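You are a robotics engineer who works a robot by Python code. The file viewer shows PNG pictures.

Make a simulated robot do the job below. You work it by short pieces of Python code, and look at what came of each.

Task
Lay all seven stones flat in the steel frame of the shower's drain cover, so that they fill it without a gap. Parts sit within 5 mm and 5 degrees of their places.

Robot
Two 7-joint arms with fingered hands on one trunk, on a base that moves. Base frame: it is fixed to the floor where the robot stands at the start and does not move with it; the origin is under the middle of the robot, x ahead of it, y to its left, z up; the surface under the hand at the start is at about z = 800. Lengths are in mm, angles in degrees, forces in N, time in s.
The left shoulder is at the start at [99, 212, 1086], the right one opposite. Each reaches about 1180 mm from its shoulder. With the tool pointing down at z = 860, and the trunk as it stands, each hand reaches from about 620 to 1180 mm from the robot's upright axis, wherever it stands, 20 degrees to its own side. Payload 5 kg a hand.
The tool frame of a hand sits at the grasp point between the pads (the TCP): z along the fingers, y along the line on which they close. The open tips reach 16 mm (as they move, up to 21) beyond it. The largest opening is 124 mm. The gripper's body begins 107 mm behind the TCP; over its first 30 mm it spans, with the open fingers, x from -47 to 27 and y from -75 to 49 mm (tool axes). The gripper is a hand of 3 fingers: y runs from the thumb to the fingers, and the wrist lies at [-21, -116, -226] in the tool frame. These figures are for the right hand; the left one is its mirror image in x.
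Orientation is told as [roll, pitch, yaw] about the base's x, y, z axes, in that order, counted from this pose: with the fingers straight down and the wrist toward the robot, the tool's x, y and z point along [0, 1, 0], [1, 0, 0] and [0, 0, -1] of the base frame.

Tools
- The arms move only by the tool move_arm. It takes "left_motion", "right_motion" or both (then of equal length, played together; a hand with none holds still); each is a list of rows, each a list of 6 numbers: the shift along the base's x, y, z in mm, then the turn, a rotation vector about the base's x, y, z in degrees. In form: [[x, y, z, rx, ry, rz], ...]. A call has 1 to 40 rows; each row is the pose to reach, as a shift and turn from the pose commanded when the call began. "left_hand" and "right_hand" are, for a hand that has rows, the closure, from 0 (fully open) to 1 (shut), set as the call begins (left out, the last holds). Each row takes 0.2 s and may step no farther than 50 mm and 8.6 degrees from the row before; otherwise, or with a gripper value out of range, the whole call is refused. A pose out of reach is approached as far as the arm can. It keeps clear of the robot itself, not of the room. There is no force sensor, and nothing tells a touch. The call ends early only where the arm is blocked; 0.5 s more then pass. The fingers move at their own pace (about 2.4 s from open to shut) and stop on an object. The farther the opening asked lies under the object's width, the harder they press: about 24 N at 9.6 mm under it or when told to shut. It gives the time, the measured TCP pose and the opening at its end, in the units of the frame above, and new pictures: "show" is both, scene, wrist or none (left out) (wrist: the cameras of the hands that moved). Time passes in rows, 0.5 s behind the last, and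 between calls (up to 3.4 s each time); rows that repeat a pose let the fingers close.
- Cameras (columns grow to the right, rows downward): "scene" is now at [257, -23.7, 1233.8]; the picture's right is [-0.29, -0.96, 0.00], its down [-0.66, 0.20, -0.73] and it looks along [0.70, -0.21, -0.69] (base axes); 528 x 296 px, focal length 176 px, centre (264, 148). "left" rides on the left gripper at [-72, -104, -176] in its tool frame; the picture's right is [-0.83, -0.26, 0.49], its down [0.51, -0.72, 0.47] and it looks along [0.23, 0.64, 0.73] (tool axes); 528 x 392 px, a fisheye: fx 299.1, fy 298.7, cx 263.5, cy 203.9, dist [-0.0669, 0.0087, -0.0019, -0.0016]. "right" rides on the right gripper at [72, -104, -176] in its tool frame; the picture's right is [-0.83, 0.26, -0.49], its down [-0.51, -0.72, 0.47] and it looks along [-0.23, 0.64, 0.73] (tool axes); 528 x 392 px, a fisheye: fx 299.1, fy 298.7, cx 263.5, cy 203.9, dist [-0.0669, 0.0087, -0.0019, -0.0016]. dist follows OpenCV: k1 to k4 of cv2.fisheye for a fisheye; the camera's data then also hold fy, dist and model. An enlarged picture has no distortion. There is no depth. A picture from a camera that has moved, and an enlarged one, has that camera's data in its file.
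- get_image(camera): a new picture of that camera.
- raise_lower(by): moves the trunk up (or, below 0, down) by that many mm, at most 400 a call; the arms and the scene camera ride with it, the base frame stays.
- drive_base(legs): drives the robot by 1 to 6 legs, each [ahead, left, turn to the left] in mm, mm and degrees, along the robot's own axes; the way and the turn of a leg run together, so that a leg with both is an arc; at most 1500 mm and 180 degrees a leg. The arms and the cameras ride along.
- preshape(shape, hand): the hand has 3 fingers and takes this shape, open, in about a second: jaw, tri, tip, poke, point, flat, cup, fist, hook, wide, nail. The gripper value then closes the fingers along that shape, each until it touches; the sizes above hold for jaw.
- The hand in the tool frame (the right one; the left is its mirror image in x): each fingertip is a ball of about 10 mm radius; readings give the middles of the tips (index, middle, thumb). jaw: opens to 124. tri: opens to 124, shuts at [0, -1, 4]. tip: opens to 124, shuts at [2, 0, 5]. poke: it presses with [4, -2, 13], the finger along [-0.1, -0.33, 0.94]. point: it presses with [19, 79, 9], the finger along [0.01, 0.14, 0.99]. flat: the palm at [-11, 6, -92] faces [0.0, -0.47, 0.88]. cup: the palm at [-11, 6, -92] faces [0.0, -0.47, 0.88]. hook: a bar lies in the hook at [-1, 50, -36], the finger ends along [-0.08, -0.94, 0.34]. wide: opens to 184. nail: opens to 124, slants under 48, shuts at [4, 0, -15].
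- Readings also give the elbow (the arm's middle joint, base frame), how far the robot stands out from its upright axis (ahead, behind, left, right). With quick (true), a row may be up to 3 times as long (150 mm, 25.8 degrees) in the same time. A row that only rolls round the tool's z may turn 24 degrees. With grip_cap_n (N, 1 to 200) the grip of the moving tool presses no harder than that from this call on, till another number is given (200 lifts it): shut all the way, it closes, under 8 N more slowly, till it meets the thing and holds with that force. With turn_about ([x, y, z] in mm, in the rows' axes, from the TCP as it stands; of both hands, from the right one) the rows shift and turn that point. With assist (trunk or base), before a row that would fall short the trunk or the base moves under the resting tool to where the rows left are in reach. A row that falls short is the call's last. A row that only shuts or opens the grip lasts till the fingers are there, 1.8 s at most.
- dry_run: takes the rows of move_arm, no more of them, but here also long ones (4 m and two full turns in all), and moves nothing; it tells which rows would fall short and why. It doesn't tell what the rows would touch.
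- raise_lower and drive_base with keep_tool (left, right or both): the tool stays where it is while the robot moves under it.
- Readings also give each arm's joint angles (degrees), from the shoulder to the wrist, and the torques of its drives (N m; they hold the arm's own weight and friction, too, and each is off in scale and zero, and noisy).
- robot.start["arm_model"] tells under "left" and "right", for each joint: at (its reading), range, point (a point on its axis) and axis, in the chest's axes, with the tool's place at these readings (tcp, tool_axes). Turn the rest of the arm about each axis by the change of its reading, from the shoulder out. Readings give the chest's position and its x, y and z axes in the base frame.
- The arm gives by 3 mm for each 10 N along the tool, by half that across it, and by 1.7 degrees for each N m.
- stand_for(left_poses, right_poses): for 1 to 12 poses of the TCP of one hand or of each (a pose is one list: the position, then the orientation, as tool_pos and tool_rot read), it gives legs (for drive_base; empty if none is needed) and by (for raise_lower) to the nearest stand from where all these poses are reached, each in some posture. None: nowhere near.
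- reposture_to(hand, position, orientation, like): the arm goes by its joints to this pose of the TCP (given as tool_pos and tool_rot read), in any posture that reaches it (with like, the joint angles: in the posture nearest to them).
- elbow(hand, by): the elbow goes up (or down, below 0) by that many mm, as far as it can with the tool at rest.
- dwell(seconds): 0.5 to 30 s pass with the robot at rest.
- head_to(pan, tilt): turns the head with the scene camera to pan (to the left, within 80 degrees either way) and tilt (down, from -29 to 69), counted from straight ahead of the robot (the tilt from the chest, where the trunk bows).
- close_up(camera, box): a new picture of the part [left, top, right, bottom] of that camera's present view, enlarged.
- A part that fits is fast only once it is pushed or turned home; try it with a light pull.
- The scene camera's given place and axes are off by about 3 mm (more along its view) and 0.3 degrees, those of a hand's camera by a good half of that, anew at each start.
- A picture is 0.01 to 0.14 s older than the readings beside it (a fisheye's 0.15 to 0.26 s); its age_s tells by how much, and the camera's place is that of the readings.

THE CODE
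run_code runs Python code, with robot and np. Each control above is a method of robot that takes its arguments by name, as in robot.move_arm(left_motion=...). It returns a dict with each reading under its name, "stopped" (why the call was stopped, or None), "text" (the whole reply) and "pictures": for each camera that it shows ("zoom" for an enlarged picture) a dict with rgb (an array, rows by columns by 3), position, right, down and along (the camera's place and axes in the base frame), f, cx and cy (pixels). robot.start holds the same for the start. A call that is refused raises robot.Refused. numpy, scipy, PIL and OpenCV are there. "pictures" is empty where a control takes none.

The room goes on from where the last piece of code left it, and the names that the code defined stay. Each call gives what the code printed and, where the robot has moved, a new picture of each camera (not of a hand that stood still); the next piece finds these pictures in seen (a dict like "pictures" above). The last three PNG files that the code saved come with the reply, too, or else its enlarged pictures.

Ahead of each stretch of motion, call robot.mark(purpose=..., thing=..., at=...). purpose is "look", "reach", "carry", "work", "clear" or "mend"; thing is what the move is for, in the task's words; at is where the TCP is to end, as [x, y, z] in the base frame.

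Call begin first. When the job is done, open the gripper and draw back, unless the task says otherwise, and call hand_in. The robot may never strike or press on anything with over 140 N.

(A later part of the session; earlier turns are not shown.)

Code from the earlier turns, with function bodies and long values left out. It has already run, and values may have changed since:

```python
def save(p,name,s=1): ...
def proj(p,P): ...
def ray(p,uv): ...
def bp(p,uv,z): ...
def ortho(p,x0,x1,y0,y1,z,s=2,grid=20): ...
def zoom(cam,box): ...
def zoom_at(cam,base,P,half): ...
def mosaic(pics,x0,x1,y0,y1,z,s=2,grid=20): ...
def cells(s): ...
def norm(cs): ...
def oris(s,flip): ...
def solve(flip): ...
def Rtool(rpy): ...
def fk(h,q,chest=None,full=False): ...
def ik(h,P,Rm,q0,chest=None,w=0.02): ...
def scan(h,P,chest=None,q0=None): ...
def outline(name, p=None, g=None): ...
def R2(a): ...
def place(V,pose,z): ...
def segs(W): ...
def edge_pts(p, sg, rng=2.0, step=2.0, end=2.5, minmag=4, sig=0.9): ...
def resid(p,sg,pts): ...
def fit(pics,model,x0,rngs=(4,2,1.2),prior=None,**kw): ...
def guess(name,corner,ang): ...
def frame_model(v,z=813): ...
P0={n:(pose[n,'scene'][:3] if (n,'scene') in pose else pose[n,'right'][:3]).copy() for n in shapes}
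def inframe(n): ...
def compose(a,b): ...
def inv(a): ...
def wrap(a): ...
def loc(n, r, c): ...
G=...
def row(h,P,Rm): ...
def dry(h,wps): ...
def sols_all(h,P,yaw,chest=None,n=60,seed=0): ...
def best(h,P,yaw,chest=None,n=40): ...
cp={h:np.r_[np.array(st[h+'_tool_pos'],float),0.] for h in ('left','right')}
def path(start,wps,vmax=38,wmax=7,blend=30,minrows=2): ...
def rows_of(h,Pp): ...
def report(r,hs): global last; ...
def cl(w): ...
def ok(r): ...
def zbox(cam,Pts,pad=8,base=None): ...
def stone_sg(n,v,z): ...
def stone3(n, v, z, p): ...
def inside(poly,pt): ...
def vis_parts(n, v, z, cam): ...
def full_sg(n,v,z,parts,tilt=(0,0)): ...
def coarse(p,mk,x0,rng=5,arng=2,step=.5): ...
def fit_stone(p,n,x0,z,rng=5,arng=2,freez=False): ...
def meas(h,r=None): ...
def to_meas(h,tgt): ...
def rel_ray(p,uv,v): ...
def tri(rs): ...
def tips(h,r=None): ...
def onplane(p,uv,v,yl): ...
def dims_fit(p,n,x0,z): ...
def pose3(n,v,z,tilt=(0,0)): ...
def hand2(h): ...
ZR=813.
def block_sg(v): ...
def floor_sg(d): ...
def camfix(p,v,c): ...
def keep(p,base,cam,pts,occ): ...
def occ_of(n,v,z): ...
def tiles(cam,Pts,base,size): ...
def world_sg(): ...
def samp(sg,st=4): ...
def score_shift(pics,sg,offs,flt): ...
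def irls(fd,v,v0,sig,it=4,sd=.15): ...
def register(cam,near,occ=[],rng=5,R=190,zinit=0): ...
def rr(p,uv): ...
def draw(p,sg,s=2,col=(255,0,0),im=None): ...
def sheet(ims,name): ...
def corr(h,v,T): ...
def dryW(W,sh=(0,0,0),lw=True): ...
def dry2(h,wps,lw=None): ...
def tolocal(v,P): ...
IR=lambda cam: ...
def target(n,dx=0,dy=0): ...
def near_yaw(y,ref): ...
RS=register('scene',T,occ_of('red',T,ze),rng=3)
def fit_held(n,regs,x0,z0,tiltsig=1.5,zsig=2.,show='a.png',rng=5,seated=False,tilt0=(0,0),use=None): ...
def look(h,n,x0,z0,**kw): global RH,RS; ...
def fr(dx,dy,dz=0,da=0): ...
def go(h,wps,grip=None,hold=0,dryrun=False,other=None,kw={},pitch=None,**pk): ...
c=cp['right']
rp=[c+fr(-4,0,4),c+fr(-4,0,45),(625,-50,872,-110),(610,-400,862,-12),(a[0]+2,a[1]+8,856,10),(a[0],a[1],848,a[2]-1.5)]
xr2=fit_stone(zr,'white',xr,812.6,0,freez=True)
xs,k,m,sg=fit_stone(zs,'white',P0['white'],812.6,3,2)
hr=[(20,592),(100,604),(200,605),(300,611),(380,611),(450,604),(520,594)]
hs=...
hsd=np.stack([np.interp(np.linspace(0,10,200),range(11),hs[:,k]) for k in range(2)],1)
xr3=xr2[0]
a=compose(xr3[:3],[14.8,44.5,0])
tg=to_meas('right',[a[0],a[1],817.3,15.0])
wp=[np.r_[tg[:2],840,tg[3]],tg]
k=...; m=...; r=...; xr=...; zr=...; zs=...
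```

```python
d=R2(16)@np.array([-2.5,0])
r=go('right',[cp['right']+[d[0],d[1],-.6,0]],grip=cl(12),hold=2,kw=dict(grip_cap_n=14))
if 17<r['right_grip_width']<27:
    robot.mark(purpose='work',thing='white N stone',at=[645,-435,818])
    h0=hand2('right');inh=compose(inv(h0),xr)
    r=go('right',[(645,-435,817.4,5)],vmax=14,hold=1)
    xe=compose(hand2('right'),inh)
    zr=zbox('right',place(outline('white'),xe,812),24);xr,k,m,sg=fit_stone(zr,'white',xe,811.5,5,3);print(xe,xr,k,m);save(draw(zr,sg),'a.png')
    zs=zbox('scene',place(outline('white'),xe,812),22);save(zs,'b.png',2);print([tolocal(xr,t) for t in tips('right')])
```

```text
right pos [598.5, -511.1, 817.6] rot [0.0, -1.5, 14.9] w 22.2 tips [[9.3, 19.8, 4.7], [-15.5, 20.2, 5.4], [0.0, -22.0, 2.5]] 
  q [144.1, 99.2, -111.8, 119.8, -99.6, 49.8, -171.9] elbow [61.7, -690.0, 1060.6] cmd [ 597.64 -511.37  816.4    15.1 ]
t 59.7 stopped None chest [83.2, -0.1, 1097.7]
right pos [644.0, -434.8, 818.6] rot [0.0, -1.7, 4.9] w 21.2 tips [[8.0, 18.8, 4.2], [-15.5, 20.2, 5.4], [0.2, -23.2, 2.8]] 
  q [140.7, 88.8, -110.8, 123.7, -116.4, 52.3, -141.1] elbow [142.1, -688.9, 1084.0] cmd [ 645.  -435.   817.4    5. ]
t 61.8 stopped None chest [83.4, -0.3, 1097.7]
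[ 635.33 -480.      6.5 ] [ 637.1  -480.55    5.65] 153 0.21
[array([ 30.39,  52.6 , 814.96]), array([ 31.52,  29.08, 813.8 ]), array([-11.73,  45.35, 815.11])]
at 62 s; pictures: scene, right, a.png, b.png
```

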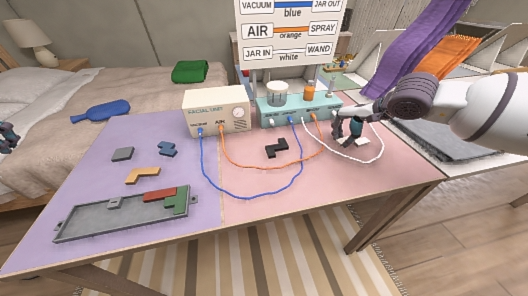

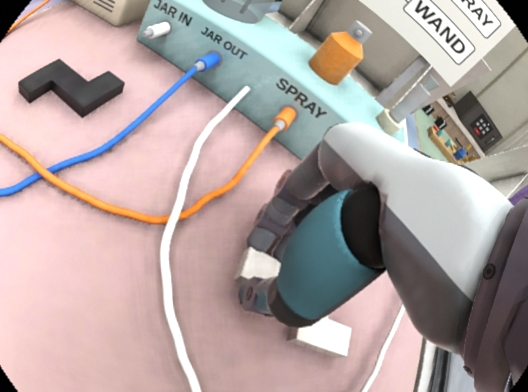

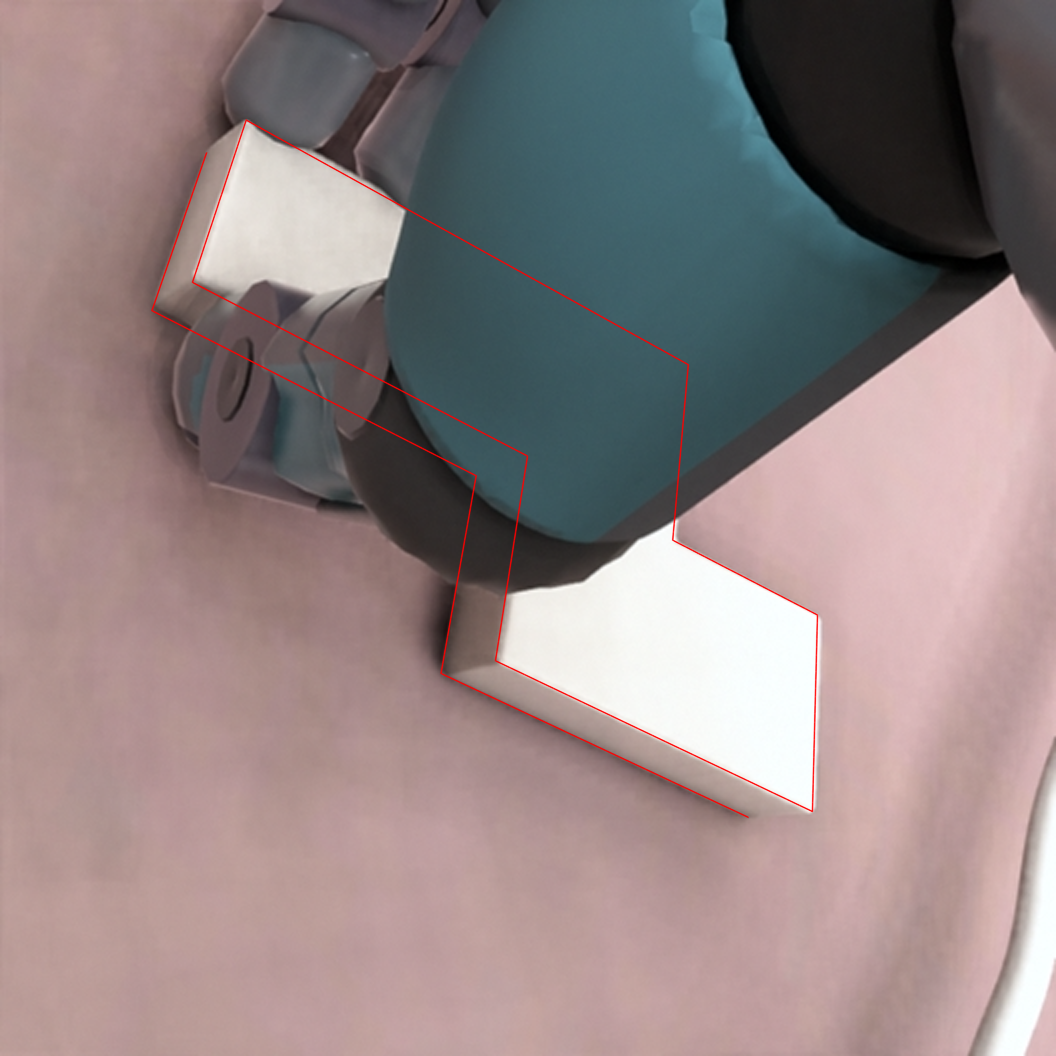

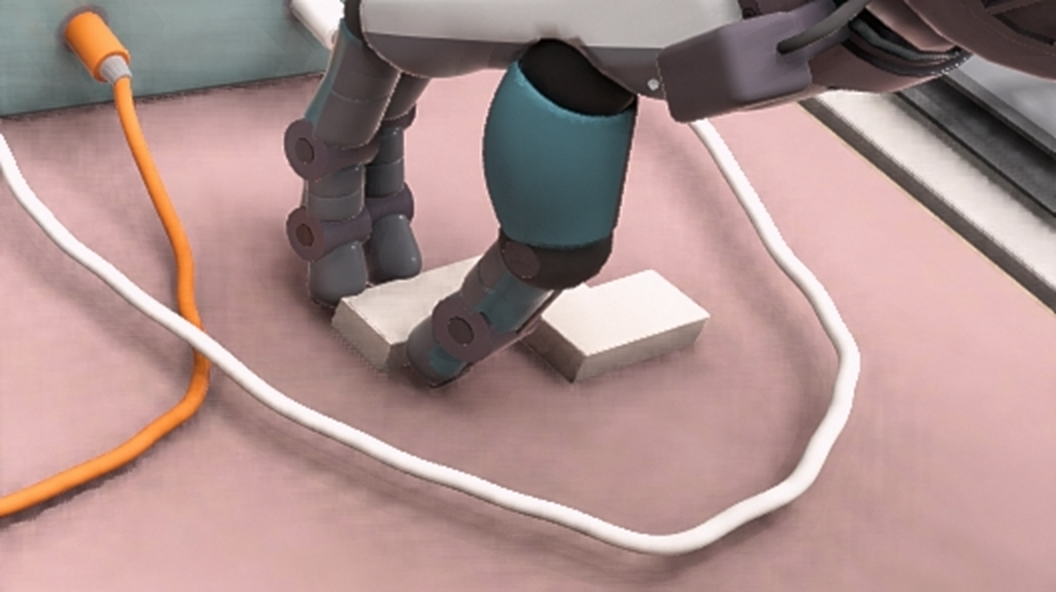

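```python
G['white']=np.array([-2.4,-3.8,0]);a=compose(xr,G['white']);a0=compose(xr,[-2.4,30,0]);a[2]=a0[2]=5.4
robot.mark(purpose='reach',thing='white N stone',at=[a[0],a[1],817])
r=go('right',[],grip=cl(70),hold=1)
e=cp['right']-meas('right');e[2]=0
r=go('right',[np.r_[a0[:2],820.5,a0[2]]+e,np.r_[a[:2]+R2(5.4)@[0,8],820.5,a[2]]+e,np.r_[a[:2],816.4,a[2]]+e],vmax=14,blend=6,hold=1)
zr=zbox('right',place(outline('white'),xr,812),24);xr,k,m,sg=fit_stone(zr,'white',xr,811.5,4,3);print(xr,k,m);save(draw(zr,sg),'a.png')
zs=zbox('scene',place(outline('white'),xr,812),16);save(zs,'b.png',2);print([tolocal(xr,t) for t in tips('right')])
```

```text
right pos [643.9, -435.0, 818.8] rot [0.0, -1.7, 4.9] w 68.6 tips [[7.8, 44.4, 5.4], [-16.7, 43.4, 6.2], [1.1, -45.9, 3.8]] 
  q [140.7, 88.9, -110.8, 123.7, -116.4, 52.3, -141.2] elbow [142.1, -688.9, 1084.0] cmd [ 645.  -435.   817.4    5. ]
t 63.8 stopped None chest [83.3, -0.2, 1097.7]
right pos [636.7, -485.1, 817.7] rot [0.0, -1.6, 5.5] w 68.6 tips [[7.8, 44.4, 5.4], [-16.1, 45.5, 4.8], [1.1, -45.9, 3.8]] 
  q [139.4, 92.9, -108.9, 120.4, -111.3, 50.4, -150.7] elbow [112.7, -688.6, 1076.8] cmd [ 636.19 -484.57  816.4     5.5 ]
t 65.5 stopped None chest [83.3, -0.2, 1097.7]
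[ 638.93 -481.82    6.12] 168 0.21
[array([ 42.05,   4.3 , 813.54]), array([ 42.87, -19.61, 814.17]), array([-48.33,  -1.43, 812.62])]
at 66 s; pictures: scene, right, a.png, b.png
```

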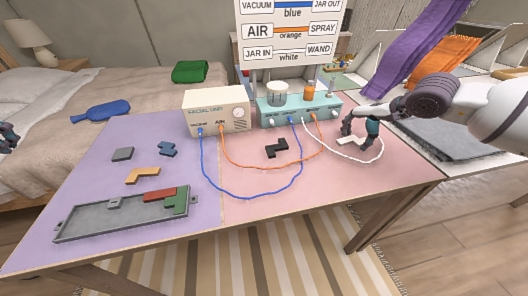

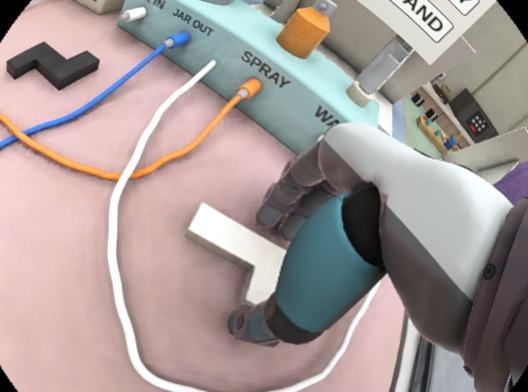

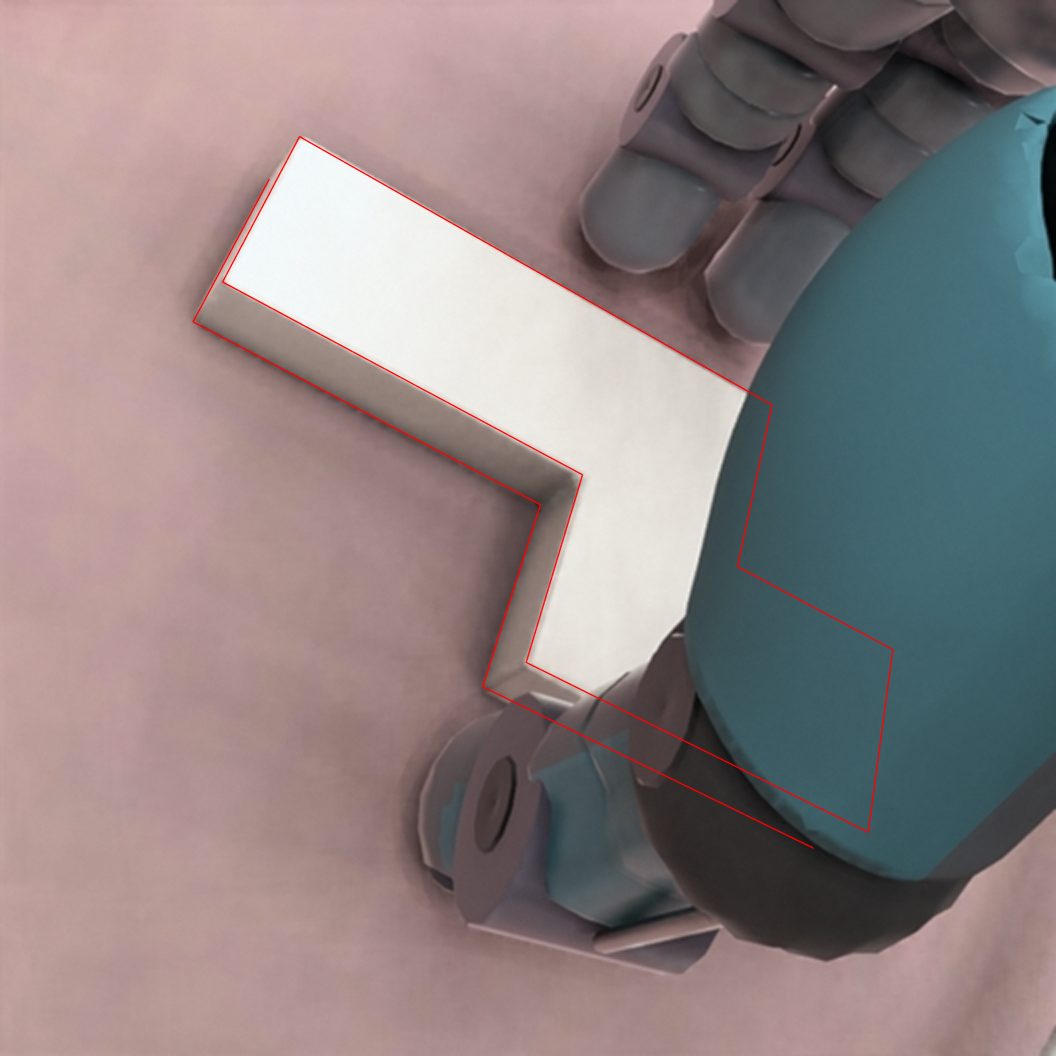

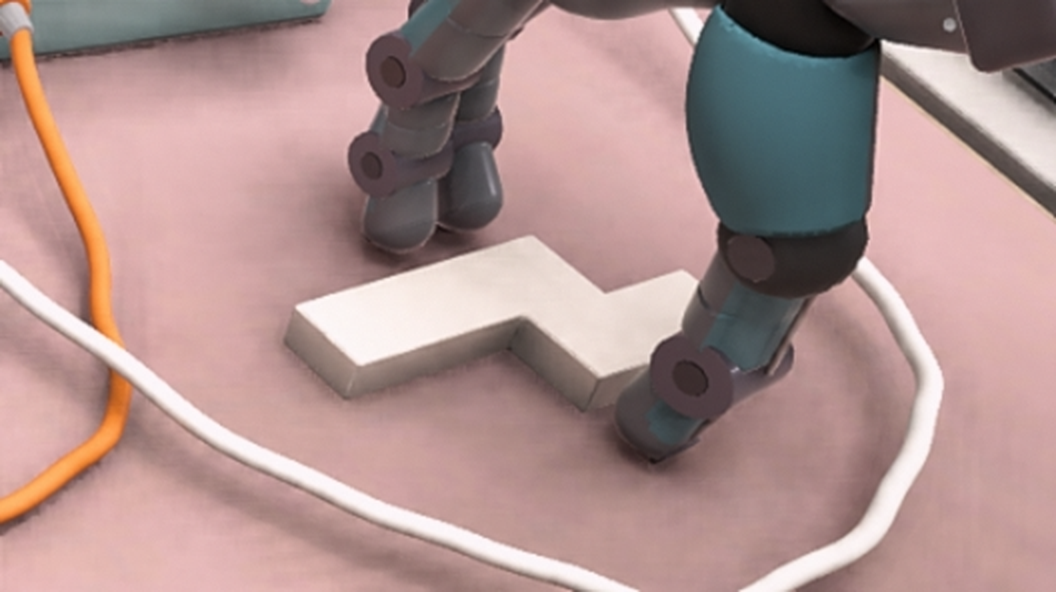

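```python
r=go('right',[cp['right']+[0.2,-1.2,0,0]],grip=cl(40),hold=2,kw=dict(grip_cap_n=15))
if 45<r['right_grip_width']<55:
    robot.mark(purpose='carry',thing='white N stone',at=[584,318,829])
    g0=meas('right').copy()
    r=go('right',[cp['right']+[0,0,26,0]],vmax=12,hold=1)
    dd=meas('right')-g0;xe=xr+[dd[0],dd[1]-1,0];ze=811.5+dd[2]
    v=fit_held('white',[IR('right')],xe,ze,tiltsig=2);print(xe,ze)
    inh=compose(inv(hand2('right')),v[:3]);print(inh)
```

```text
right pos [635.7, -485.1, 817.2] rot [-0.1, -1.5, 5.5] w 48.7 tips [[7.8, 33.5, 4.6], [-16.1, 34.3, 4.9], [-0.3, -36.3, 3.0]] 
  q [139.4, 93.0, -108.9, 120.4, -111.2, 50.5, -150.8] elbow [112.7, -688.6, 1076.8] cmd [ 636.39 -485.77  816.4     5.5 ]
t 67.1 stopped None chest [83.3, -0.2, 1097.7]
right pos [636.5, -486.4, 843.8] rot [0.0, -1.6, 5.5] w 48.7 tips [[7.8, 33.5, 4.6], [-16.1, 34.3, 4.9], [-0.3, -36.3, 3.0]] 
  q [140.2, 93.1, -106.1, 120.6, -108.8, 53.3, -152.0] elbow [108.4, -691.1, 1078.2] cmd [ 636.39 -485.77  842.4     5.5 ]
t 68.4 stopped None chest [83.4, -0.3, 1097.7]
   right alone at z0 [ 639.98 -479.89    6.71] 166 0.187
held white [ 637.63 -479.45    5.93  841.13   -0.21   -0.55] 164 0.075  off nominal (frame axes) [ 101.99 -796.46    9.62]
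[ 639.73 -484.12    6.12] 838.0999999999999
[1.79 6.81 0.43]
at 68 s; pictures: scene, right, a.png
```

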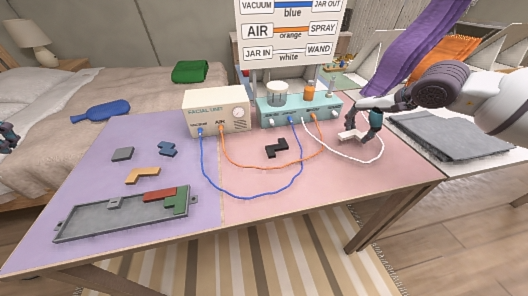

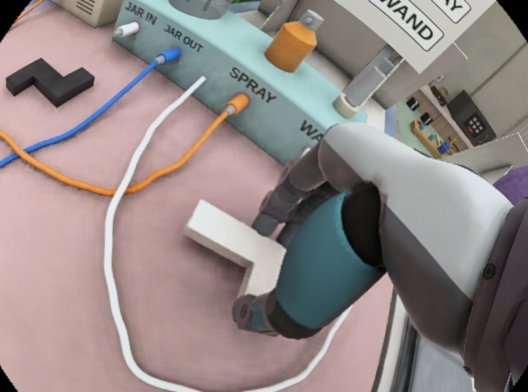

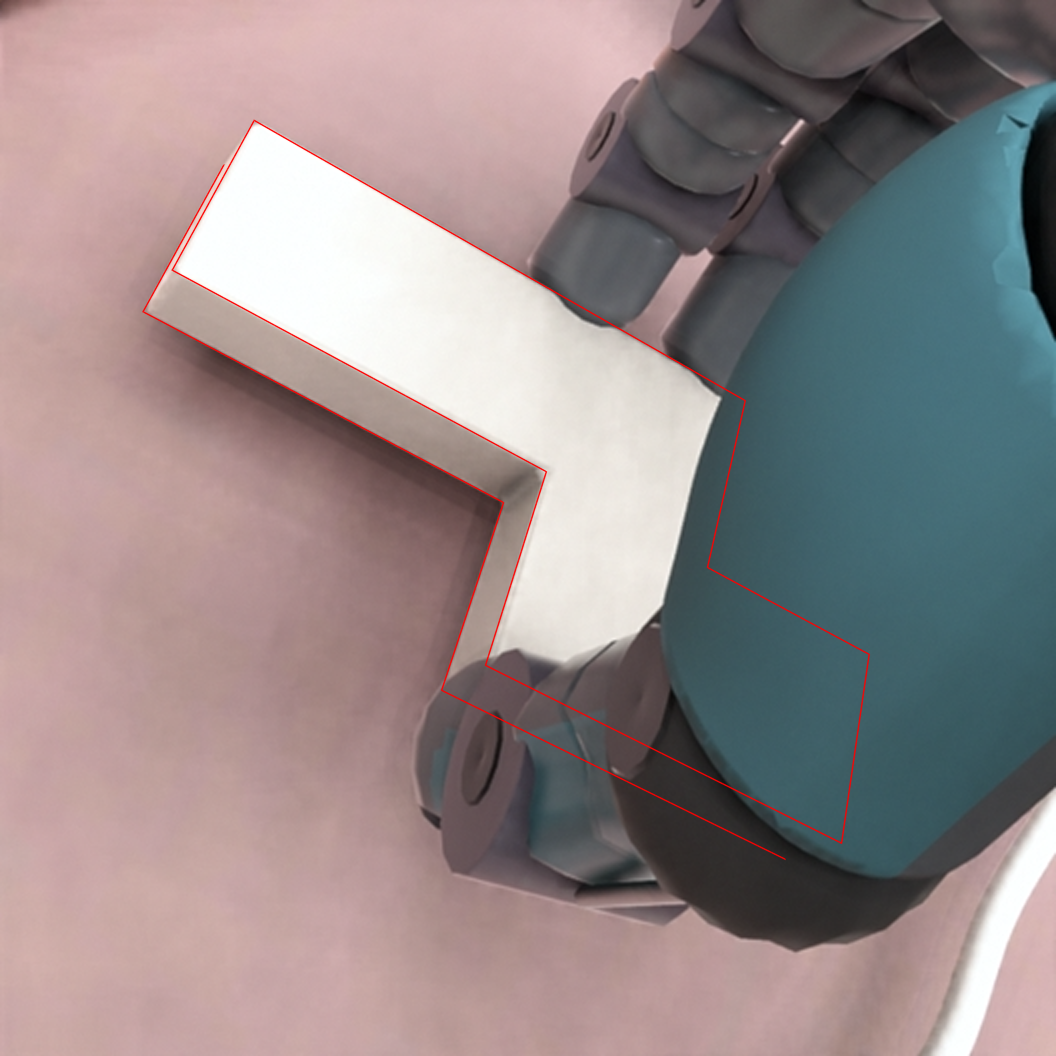

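```python
inh=np.array([2.4,5.8,.5])
T=target('white',0,0);H=compose(T,inv(inh));print(T,H)
wp=[(634,-465,874,4),(625,-100,876,-1),(H[0]+1,H[1]-8,866,H[2]),(H[0],H[1],838,H[2])]
if ok(go('right',wp,dryrun=True)):
    r=go('right',wp,hold=1,vmax=36)
    xe=compose(hand2('right'),inh);ze=meas('right')[2]-5.3
    v=look('right','white',xe,ze);print('expected',xe,ze)
```

```text
[587.16 321.93  -3.69] [584.35 316.32  -4.19]
25 rows: every row is in reach
right pos [584.0, 316.2, 837.8] rot [0.0, -1.4, -3.9] w 48.2 tips [[7.8, 33.5, 4.6], [-16.1, 34.3, 4.9], [1.8, -36.8, 3.0]] 
  q [130.6, -6.4, -96.7, 103.0, -122.5, 97.4, -67.0] elbow [565.7, -124.1, 1122.5] cmd [584.35 316.32 838.    -4.19]
t 74.2 stopped None chest [83.6, 0.0, 1098.6]
right registered [-0.61 -1.6  -0.27  0.01 -0.23 -0.14] 1097 0.107 6 tiles
scene registered [-0.16 -0.24  0.12  0.07  0.01  0.04] 1478 0.111 4 tiles
   right alone at z0 [585.53 319.61  -4.09] 165 0.138
   scene alone at z0 [585.72 320.13  -4.27] 280 0.14
held white [585.08 319.7   -3.97 833.26   0.41   0.17] 442 0.083  off nominal (frame axes) [-1.94 -2.36 -0.28]
expected [586.79 321.82  -3.4 ] 832.5
at 74 s; pictures: scene, right, a.png
```

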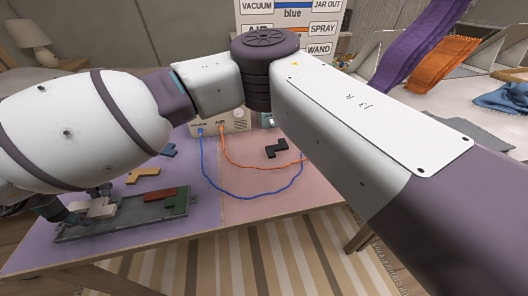

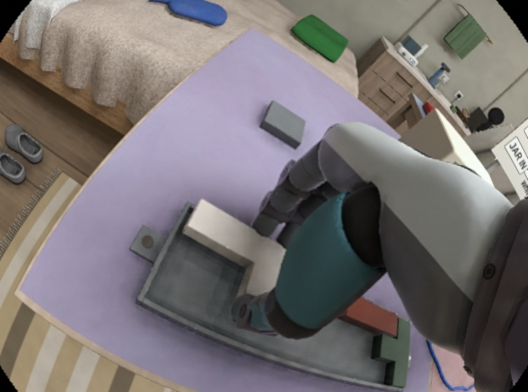

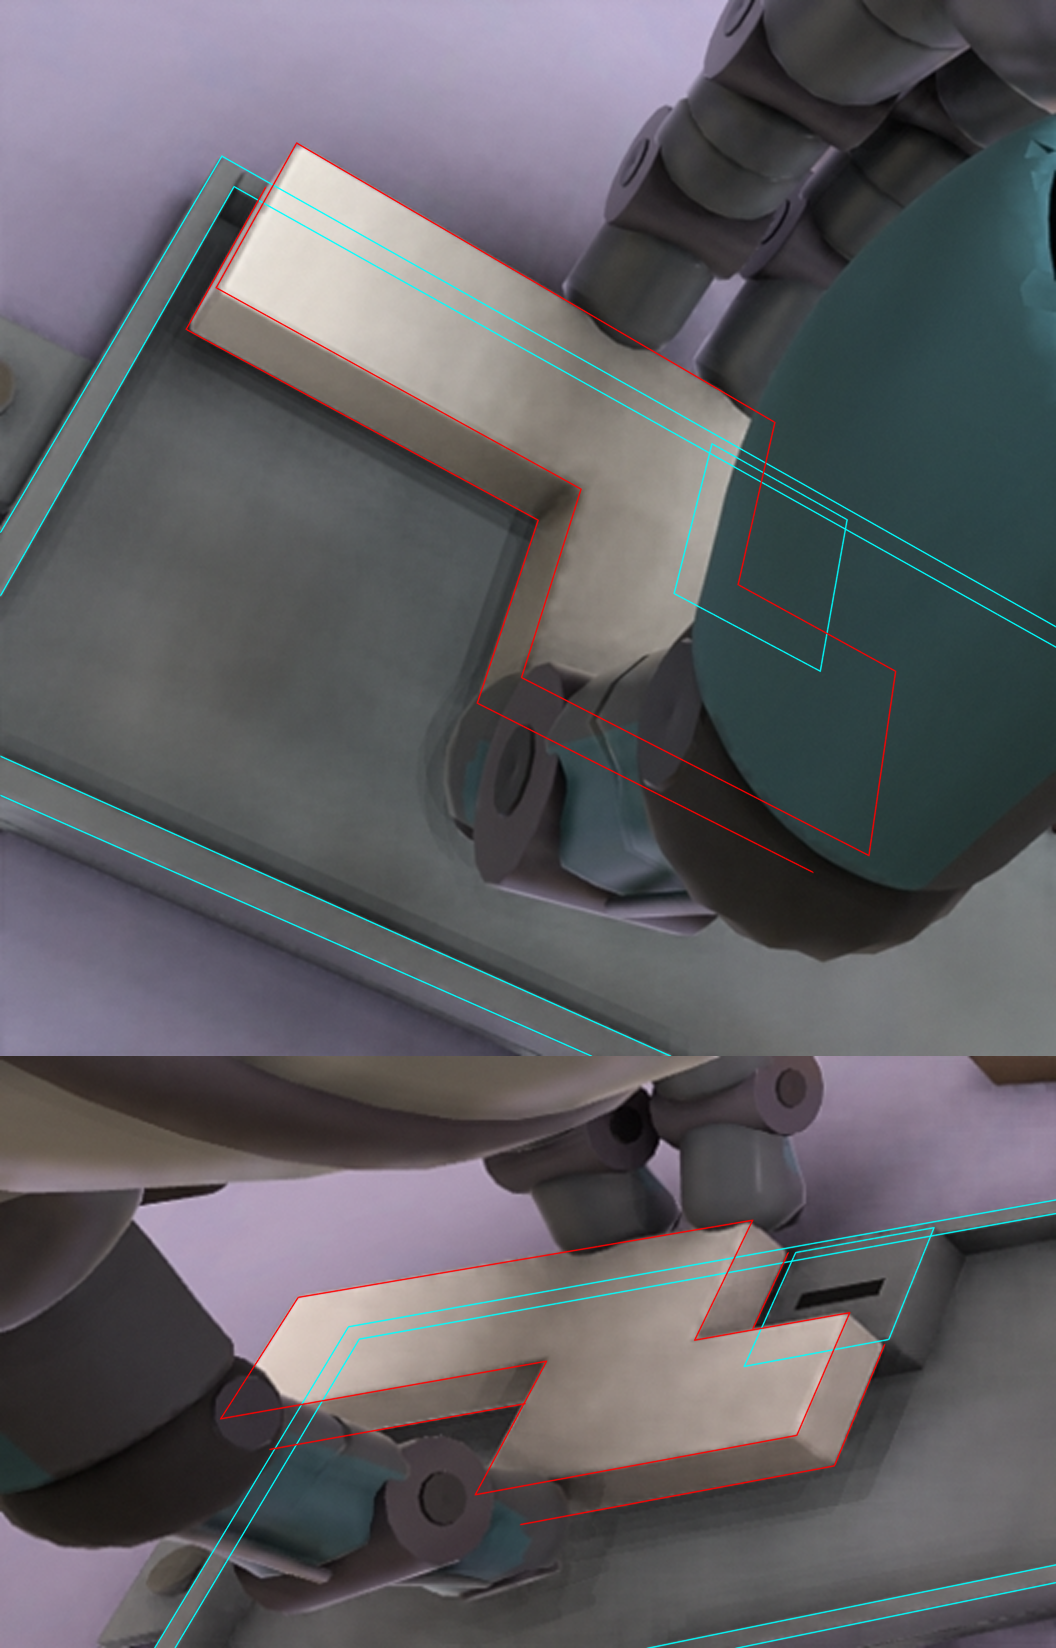

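```python
T=target('white',-.6,.2);d=corr('right',v,T);print(d);z0=v[3];m0=meas('right')[2]
r=go('right',[cp['right']+d+[0,0,-3,0]],vmax=3,hold=1)
v=look('right','white',T,z0+meas('right')[2]-m0,rng=2.8)
```

```text
[1.52 2.46 0.   0.28]
right pos [584.8, 318.2, 835.9] rot [0.0, -1.4, -3.9] w 47.8 tips [[7.8, 33.5, 4.6], [-16.1, 34.3, 4.9], [-0.3, -36.3, 2.6]] 
  q [127.9, -6.3, -94.4, 102.5, -125.0, 99.9, -68.9] elbow [573.0, -122.8, 1095.5] cmd [585.86 318.78 835.    -3.92]
t 75.5 stopped None chest [83.3, -0.4, 1095.1]
right registered [-1.15  1.81  0.15 -0.09  0.14 -0.26] 862 0.098 5 tiles
scene registered [ 0.06 -0.16 -0.11  0.07 -0.    0.05] 1583 0.124 4 tiles
   right alone at z0 [587.   325.39  -3.82] 164 0.087
   scene alone at z0 [586.99 322.56  -3.98] 266 0.126
held white [588.54 324.62  -3.16 829.2    0.75  -0.3 ] 425 0.177  off nominal (frame axes) [1.2  2.77 0.53]
at 76 s; pictures: scene, a.png
```

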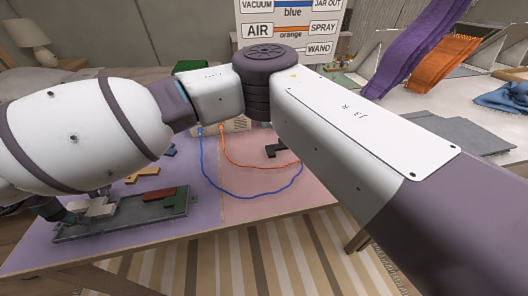

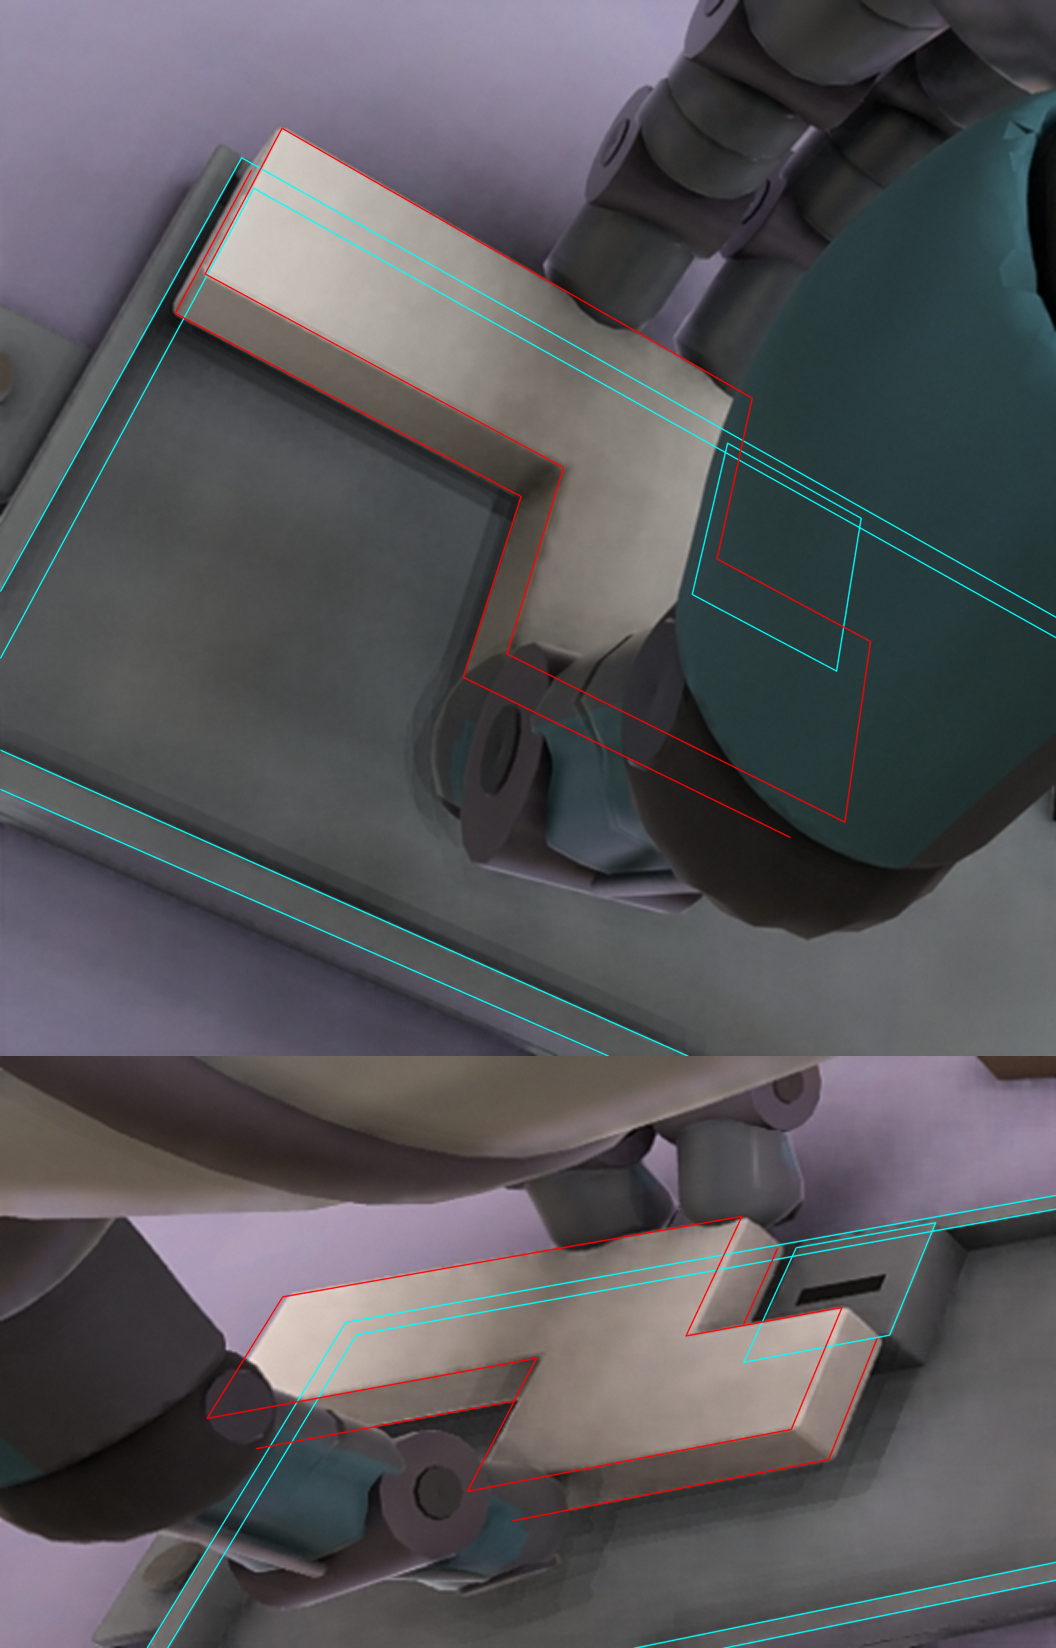

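```python
def register(cam,near,occ=[],rng=5,R=190,zinit=0,ctr=(0,0)):
    base=robot.get_image(camera=cam)['pictures'][cam];sg=world_sg();c=np.r_[near[:2],ZR]
    Pts=samp(sg);Pts=Pts[np.linalg.norm(Pts-c,axis=1)<(R if cam!='scene' else 400)]
    pics=tiles(cam,Pts,base,(100,100) if cam!='scene' else (88,50))
    flt=lambda p,pts:keep(p,base,cam,pts,occ)
    offs=np.array([(ctr[0]+dx,ctr[1]+dy,zinit) for dx in np.arange(-rng,rng+.01,.3) for dy in np.arange(-rng,rng+.01,.3)])
    sc=score_shift(pics,sg,offs,flt);v=np.r_[offs[sc.argmax()],0,0,0.];v00=v.copy()
    for rg in (1.3,1.0,.7):
        pts=[flt(p,edge_pts(camfix(p,v,c),sg,rg,minmag=5,end=1,step=1.5)) for p in pics]
        v,k,m=irls(lambda w:np.concatenate([resid(camfix(p,w,c),sg,q) for p,q in zip(pics,pts)]),v,v00,np.array([3,3,2.5,.2,.2,.4]))
    print(cam,'registered',v,k,m,len(pics),'tiles')
    return dict(v=v,c=c,base=base,pics=pics,cam=cam)
def look(h,n,x0,z0,ctr=(0,0),rr=4.5,**kw):
    global RH,RS
    RH=register(h,x0,occ_of(n,x0,z0),zinit=-2.5 if h=='left' else 0,ctr=ctr,rng=rr);RS=register('scene',x0,occ_of(n,x0,z0),rng=1.5)
    return fit_held(n,[RH,RS],x0,z0,**kw)
v=look('right','white',T,831,rng=2.8,ctr=(-.8,-1.5),rr=1.8)
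```

```text
right registered [-0.94 -0.2  -1.1  -0.08  0.03 -0.22] 876 0.101 5 tiles
scene registered [-0.02 -0.25 -0.01  0.07  0.01  0.05] 1591 0.111 4 tiles
   right alone at z0 [586.72 323.83  -3.67] 163 0.076
   scene alone at z0 [587.18 321.55  -3.96] 279 0.155
held white [587.74 323.01  -2.81 829.9    1.53   0.93] 442 0.185  off nominal (frame axes) [0.51 1.12 0.89]
at 76 s; pictures: a.png
```

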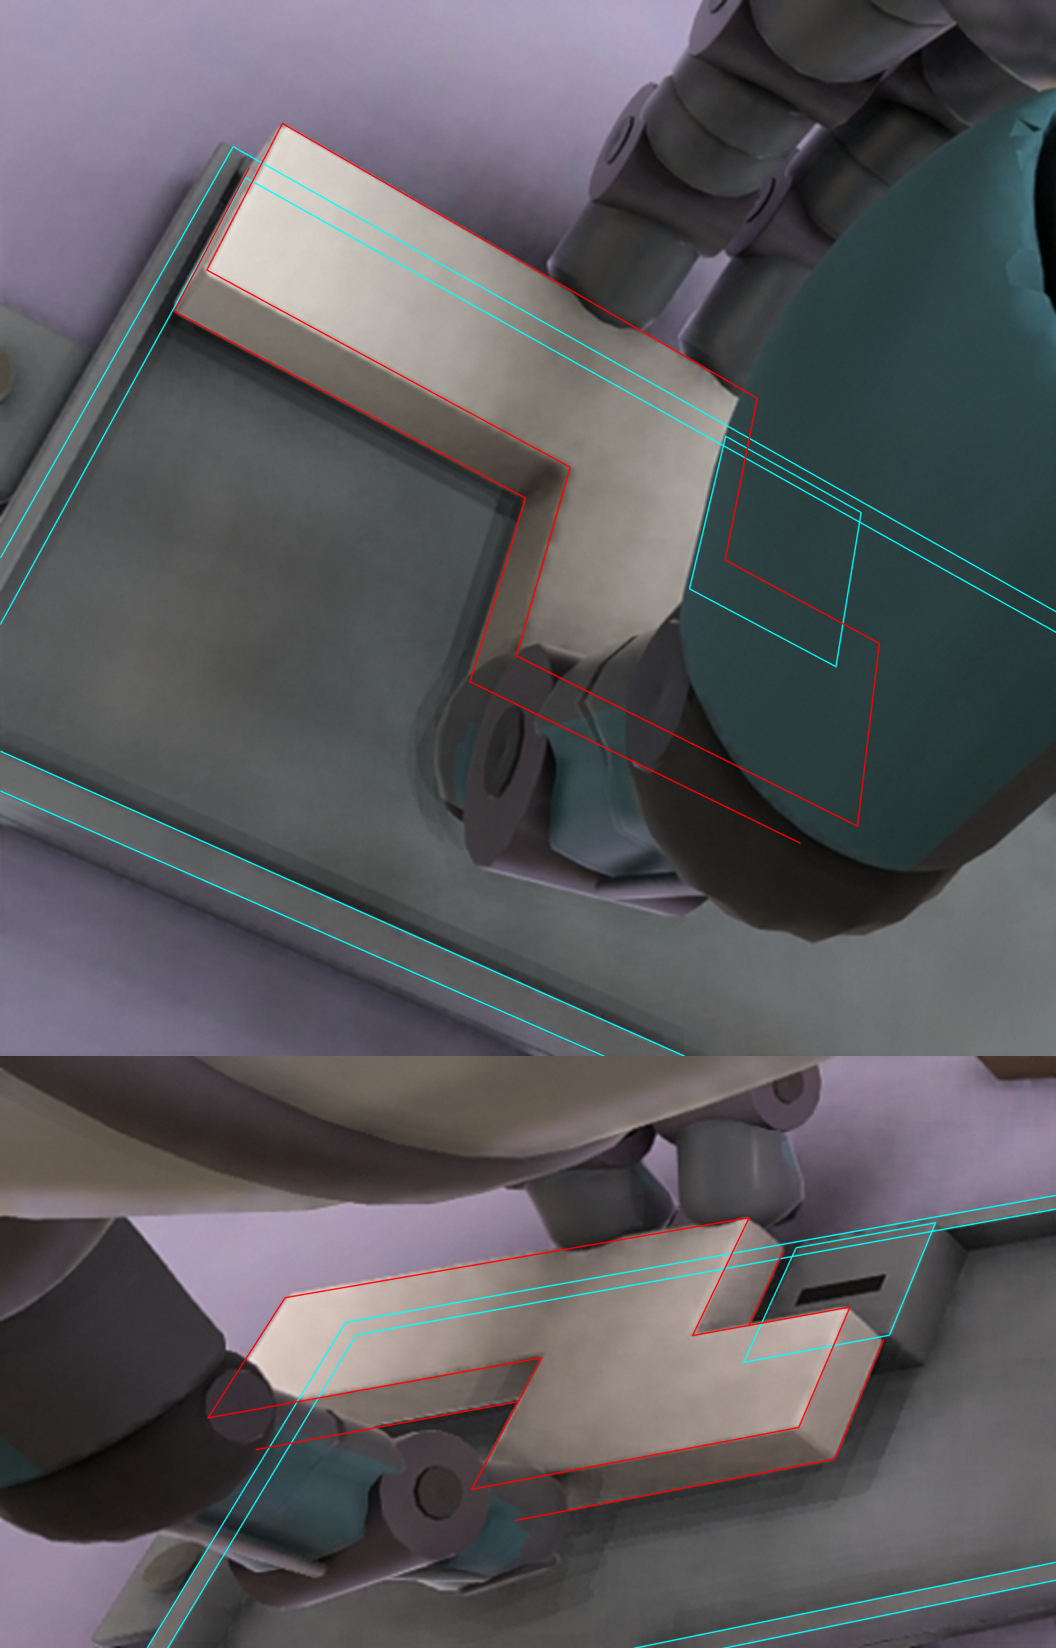

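```python
sheet([draw(camfix(p,RH['v'],RH['c']),world_sg(),1) for p in RH['pics']],'a.png')
zc=zbox('right',[[617,384,813],[585,375,830],[570,390,813]],8);save(zc,'b.png',2)
zc2=zbox('scene',[[617,300,813],[585,290,830],[580,270,813]],5);save(zc2,'c.png',2)
```

```text
at 76 s; pictures: a.png, b.png, c.png
```

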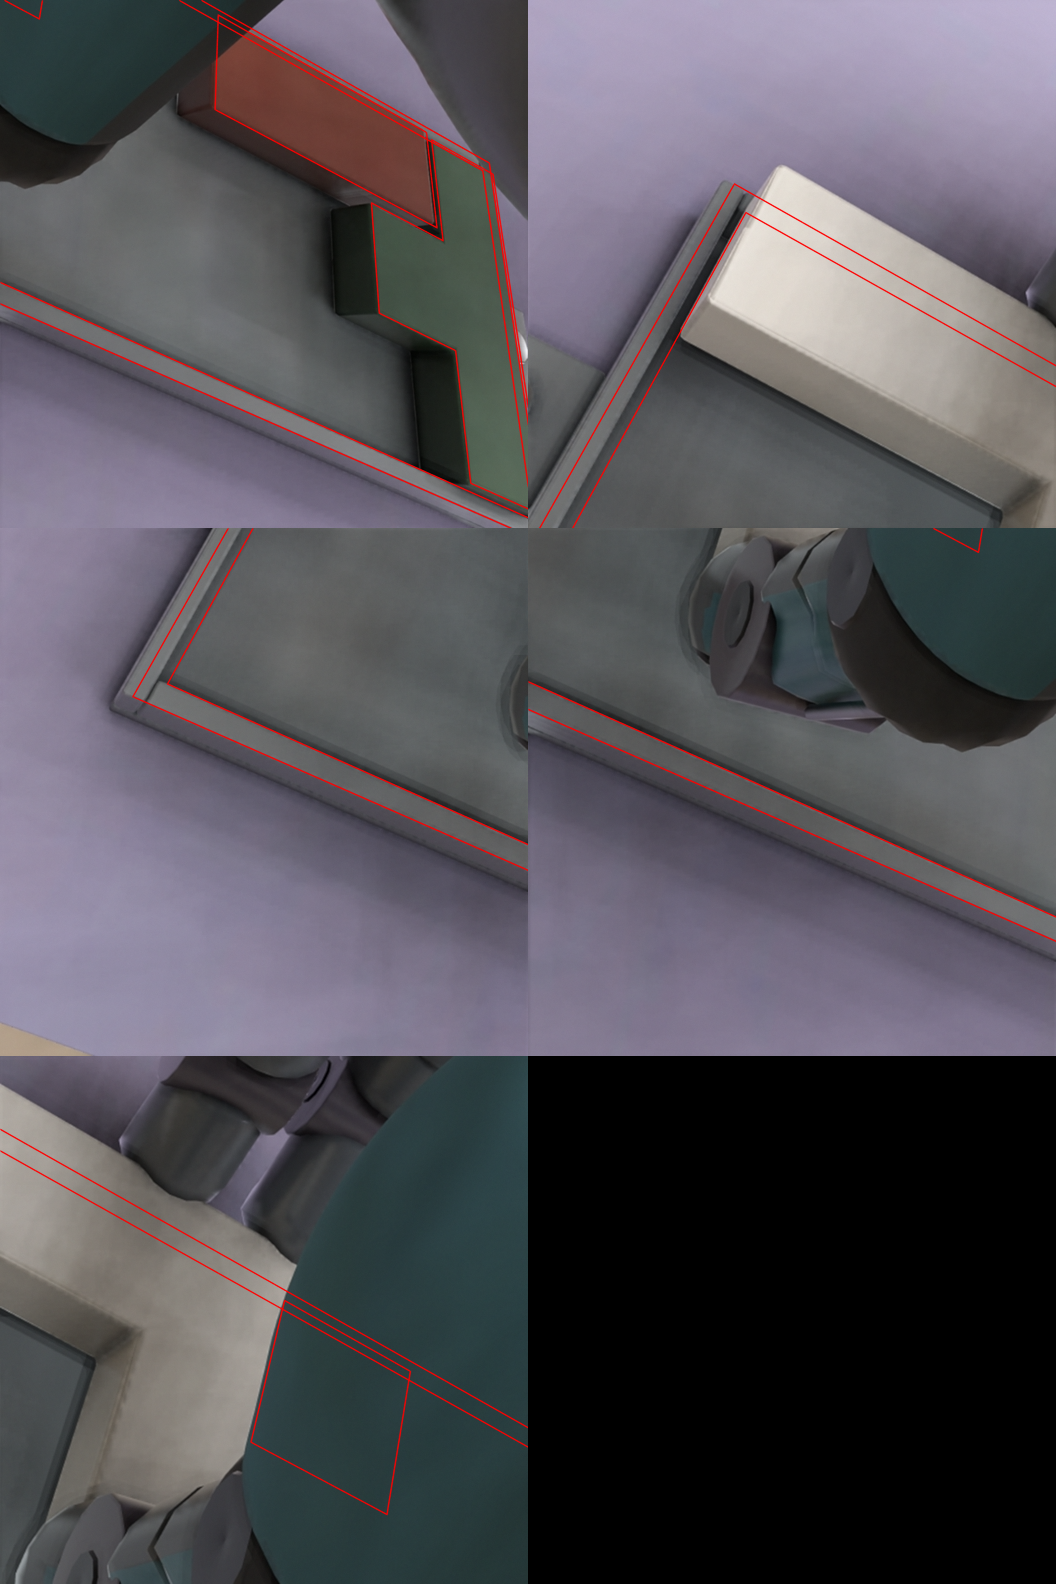

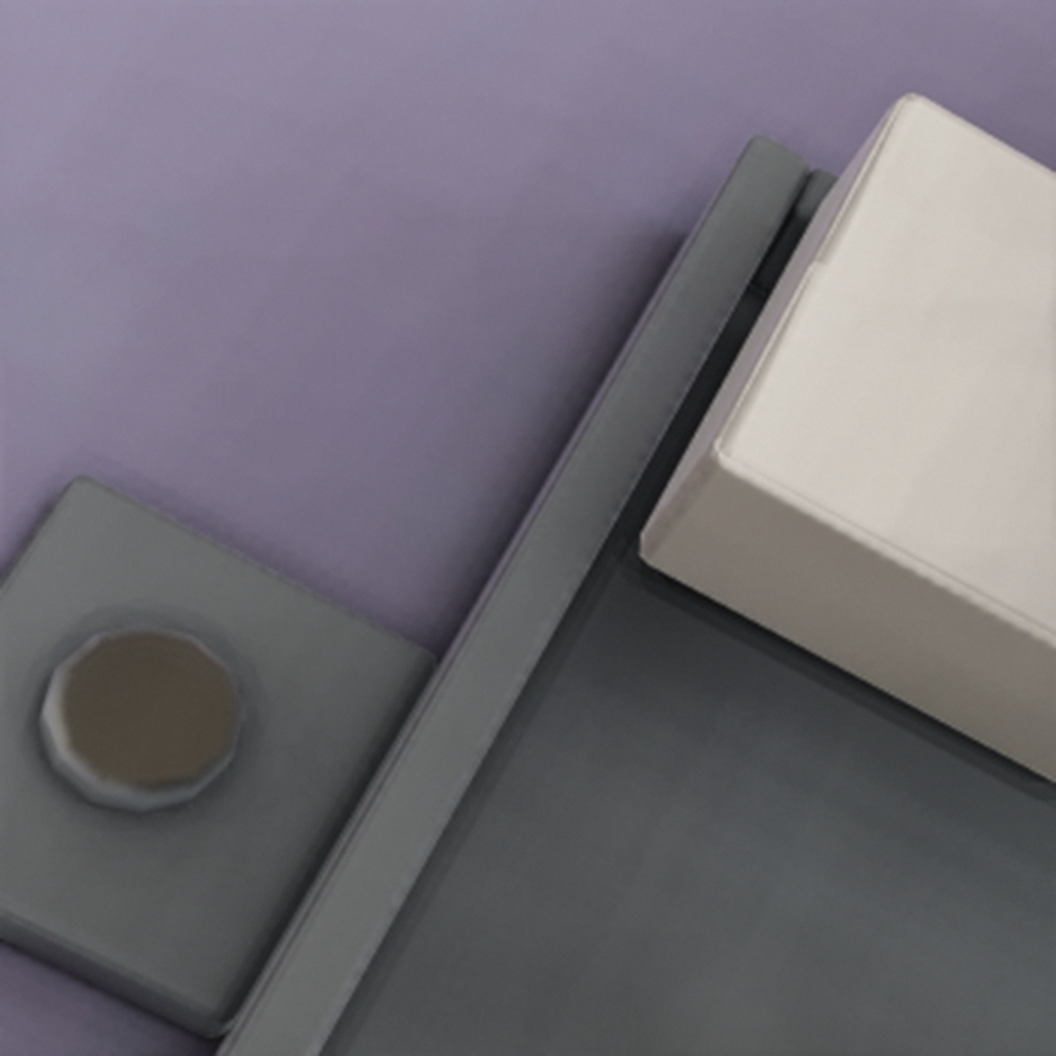

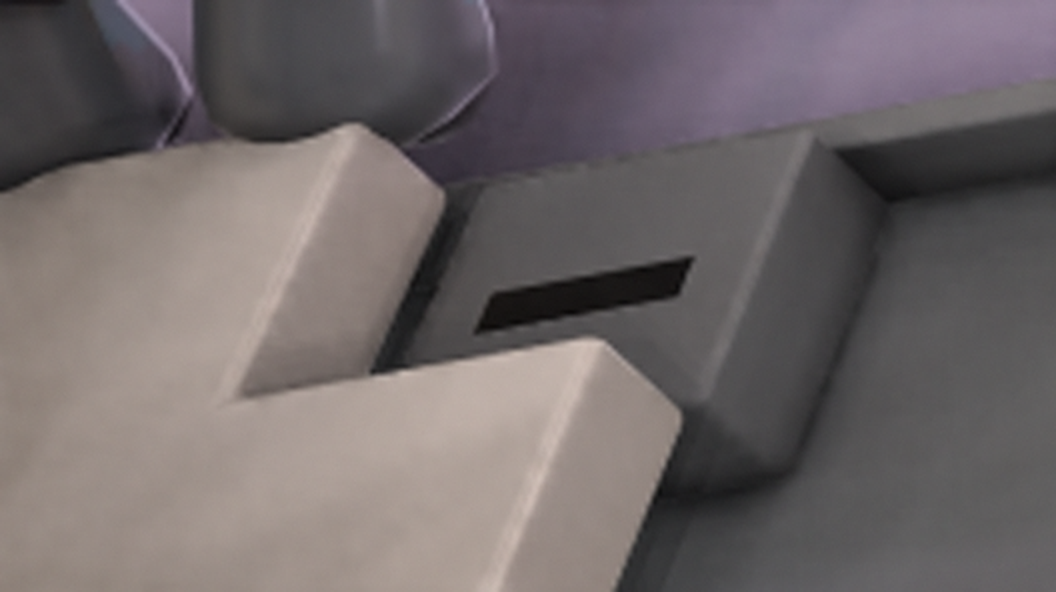

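```python
def register(cam,near,occ=[],rng=5,R=110,zinit=0,ctr=(0,0)):
    base=robot.get_image(camera=cam)['pictures'][cam];sg0=world_sg();c=np.r_[near[:2],ZR]
    if cam=='scene':R=400
    sg=[]
    for a,b in sg0:
        P=a+(b-a)*np.linspace(0,1,60)[:,None];m=np.linalg.norm(P-c,axis=1)<R
        if m.sum()>3 and np.linalg.norm(P[m][0]-P[m][-1])>6: sg.append((P[m][0],P[m][-1]))
    pics=tiles(cam,samp(sg),base,(90,90) if cam!='scene' else (88,50))
    flt=lambda p,pts:keep(p,base,cam,pts,occ)
    offs=np.array([(ctr[0]+dx,ctr[1]+dy,zinit) for dx in np.arange(-rng,rng+.01,.3) for dy in np.arange(-rng,rng+.01,.3)])
    sc=score_shift(pics,sg,offs,flt);v=np.r_[offs[sc.argmax()],0,0,0.];v00=v.copy()
    for rg in (1.3,1.0,.7):
        pts=[flt(p,edge_pts(camfix(p,v,c),sg,rg,minmag=4,end=1,step=1.5)) for p in pics]
        v,k,m=irls(lambda w:np.concatenate([resid(camfix(p,w,c),sg,q) for p,q in zip(pics,pts)]),v,v00,np.array([3,3,1.5,.15,.15,.4]))
    print(cam,'registered',v,k,m,len(pics),'tiles')
    return dict(v=v,c=c,base=base,pics=pics,cam=cam)
m0=meas('right')[2]
r=go('right',[cp['right']+fr(-.2,0,-7.3)],vmax=3,hold=1)
v=look('right','white',T,831+meas('right')[2]-m0,rng=2.8,ctr=(-.8,-1.7),rr=1.8)
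```

```text
right pos [585.7, 318.5, 829.2] rot [0.1, -1.4, -4.0] w 48.2 tips [[7.8, 33.5, 4.6], [-16.1, 34.3, 4.9], [-0.3, -36.3, 2.6]] 
  q [127.6, -6.4, -95.0, 102.5, -125.5, 99.6, -68.6] elbow [572.3, -122.0, 1093.9] cmd [585.67 318.79 827.7   -3.92]
t 76.8 stopped None chest [83.2, -0.6, 1095.2]
right registered [-1.13 -1.92 -1.03  0.01 -0.02 -0.21] 548 0.094 5 tiles
scene registered [-0.13 -0.32  0.08  0.05  0.03  0.04] 1547 0.105 4 tiles
   right alone at z0 [587.54 321.63  -3.55] 164 0.103
   scene alone at z0 [587.47 321.62  -3.88] 277 0.097
held white [587.07 321.52  -3.42 824.84   0.79   0.26] 437 0.087  off nominal (frame axes) [-0.07 -0.41  0.28]
at 77 s; pictures: scene, right, a.png
```

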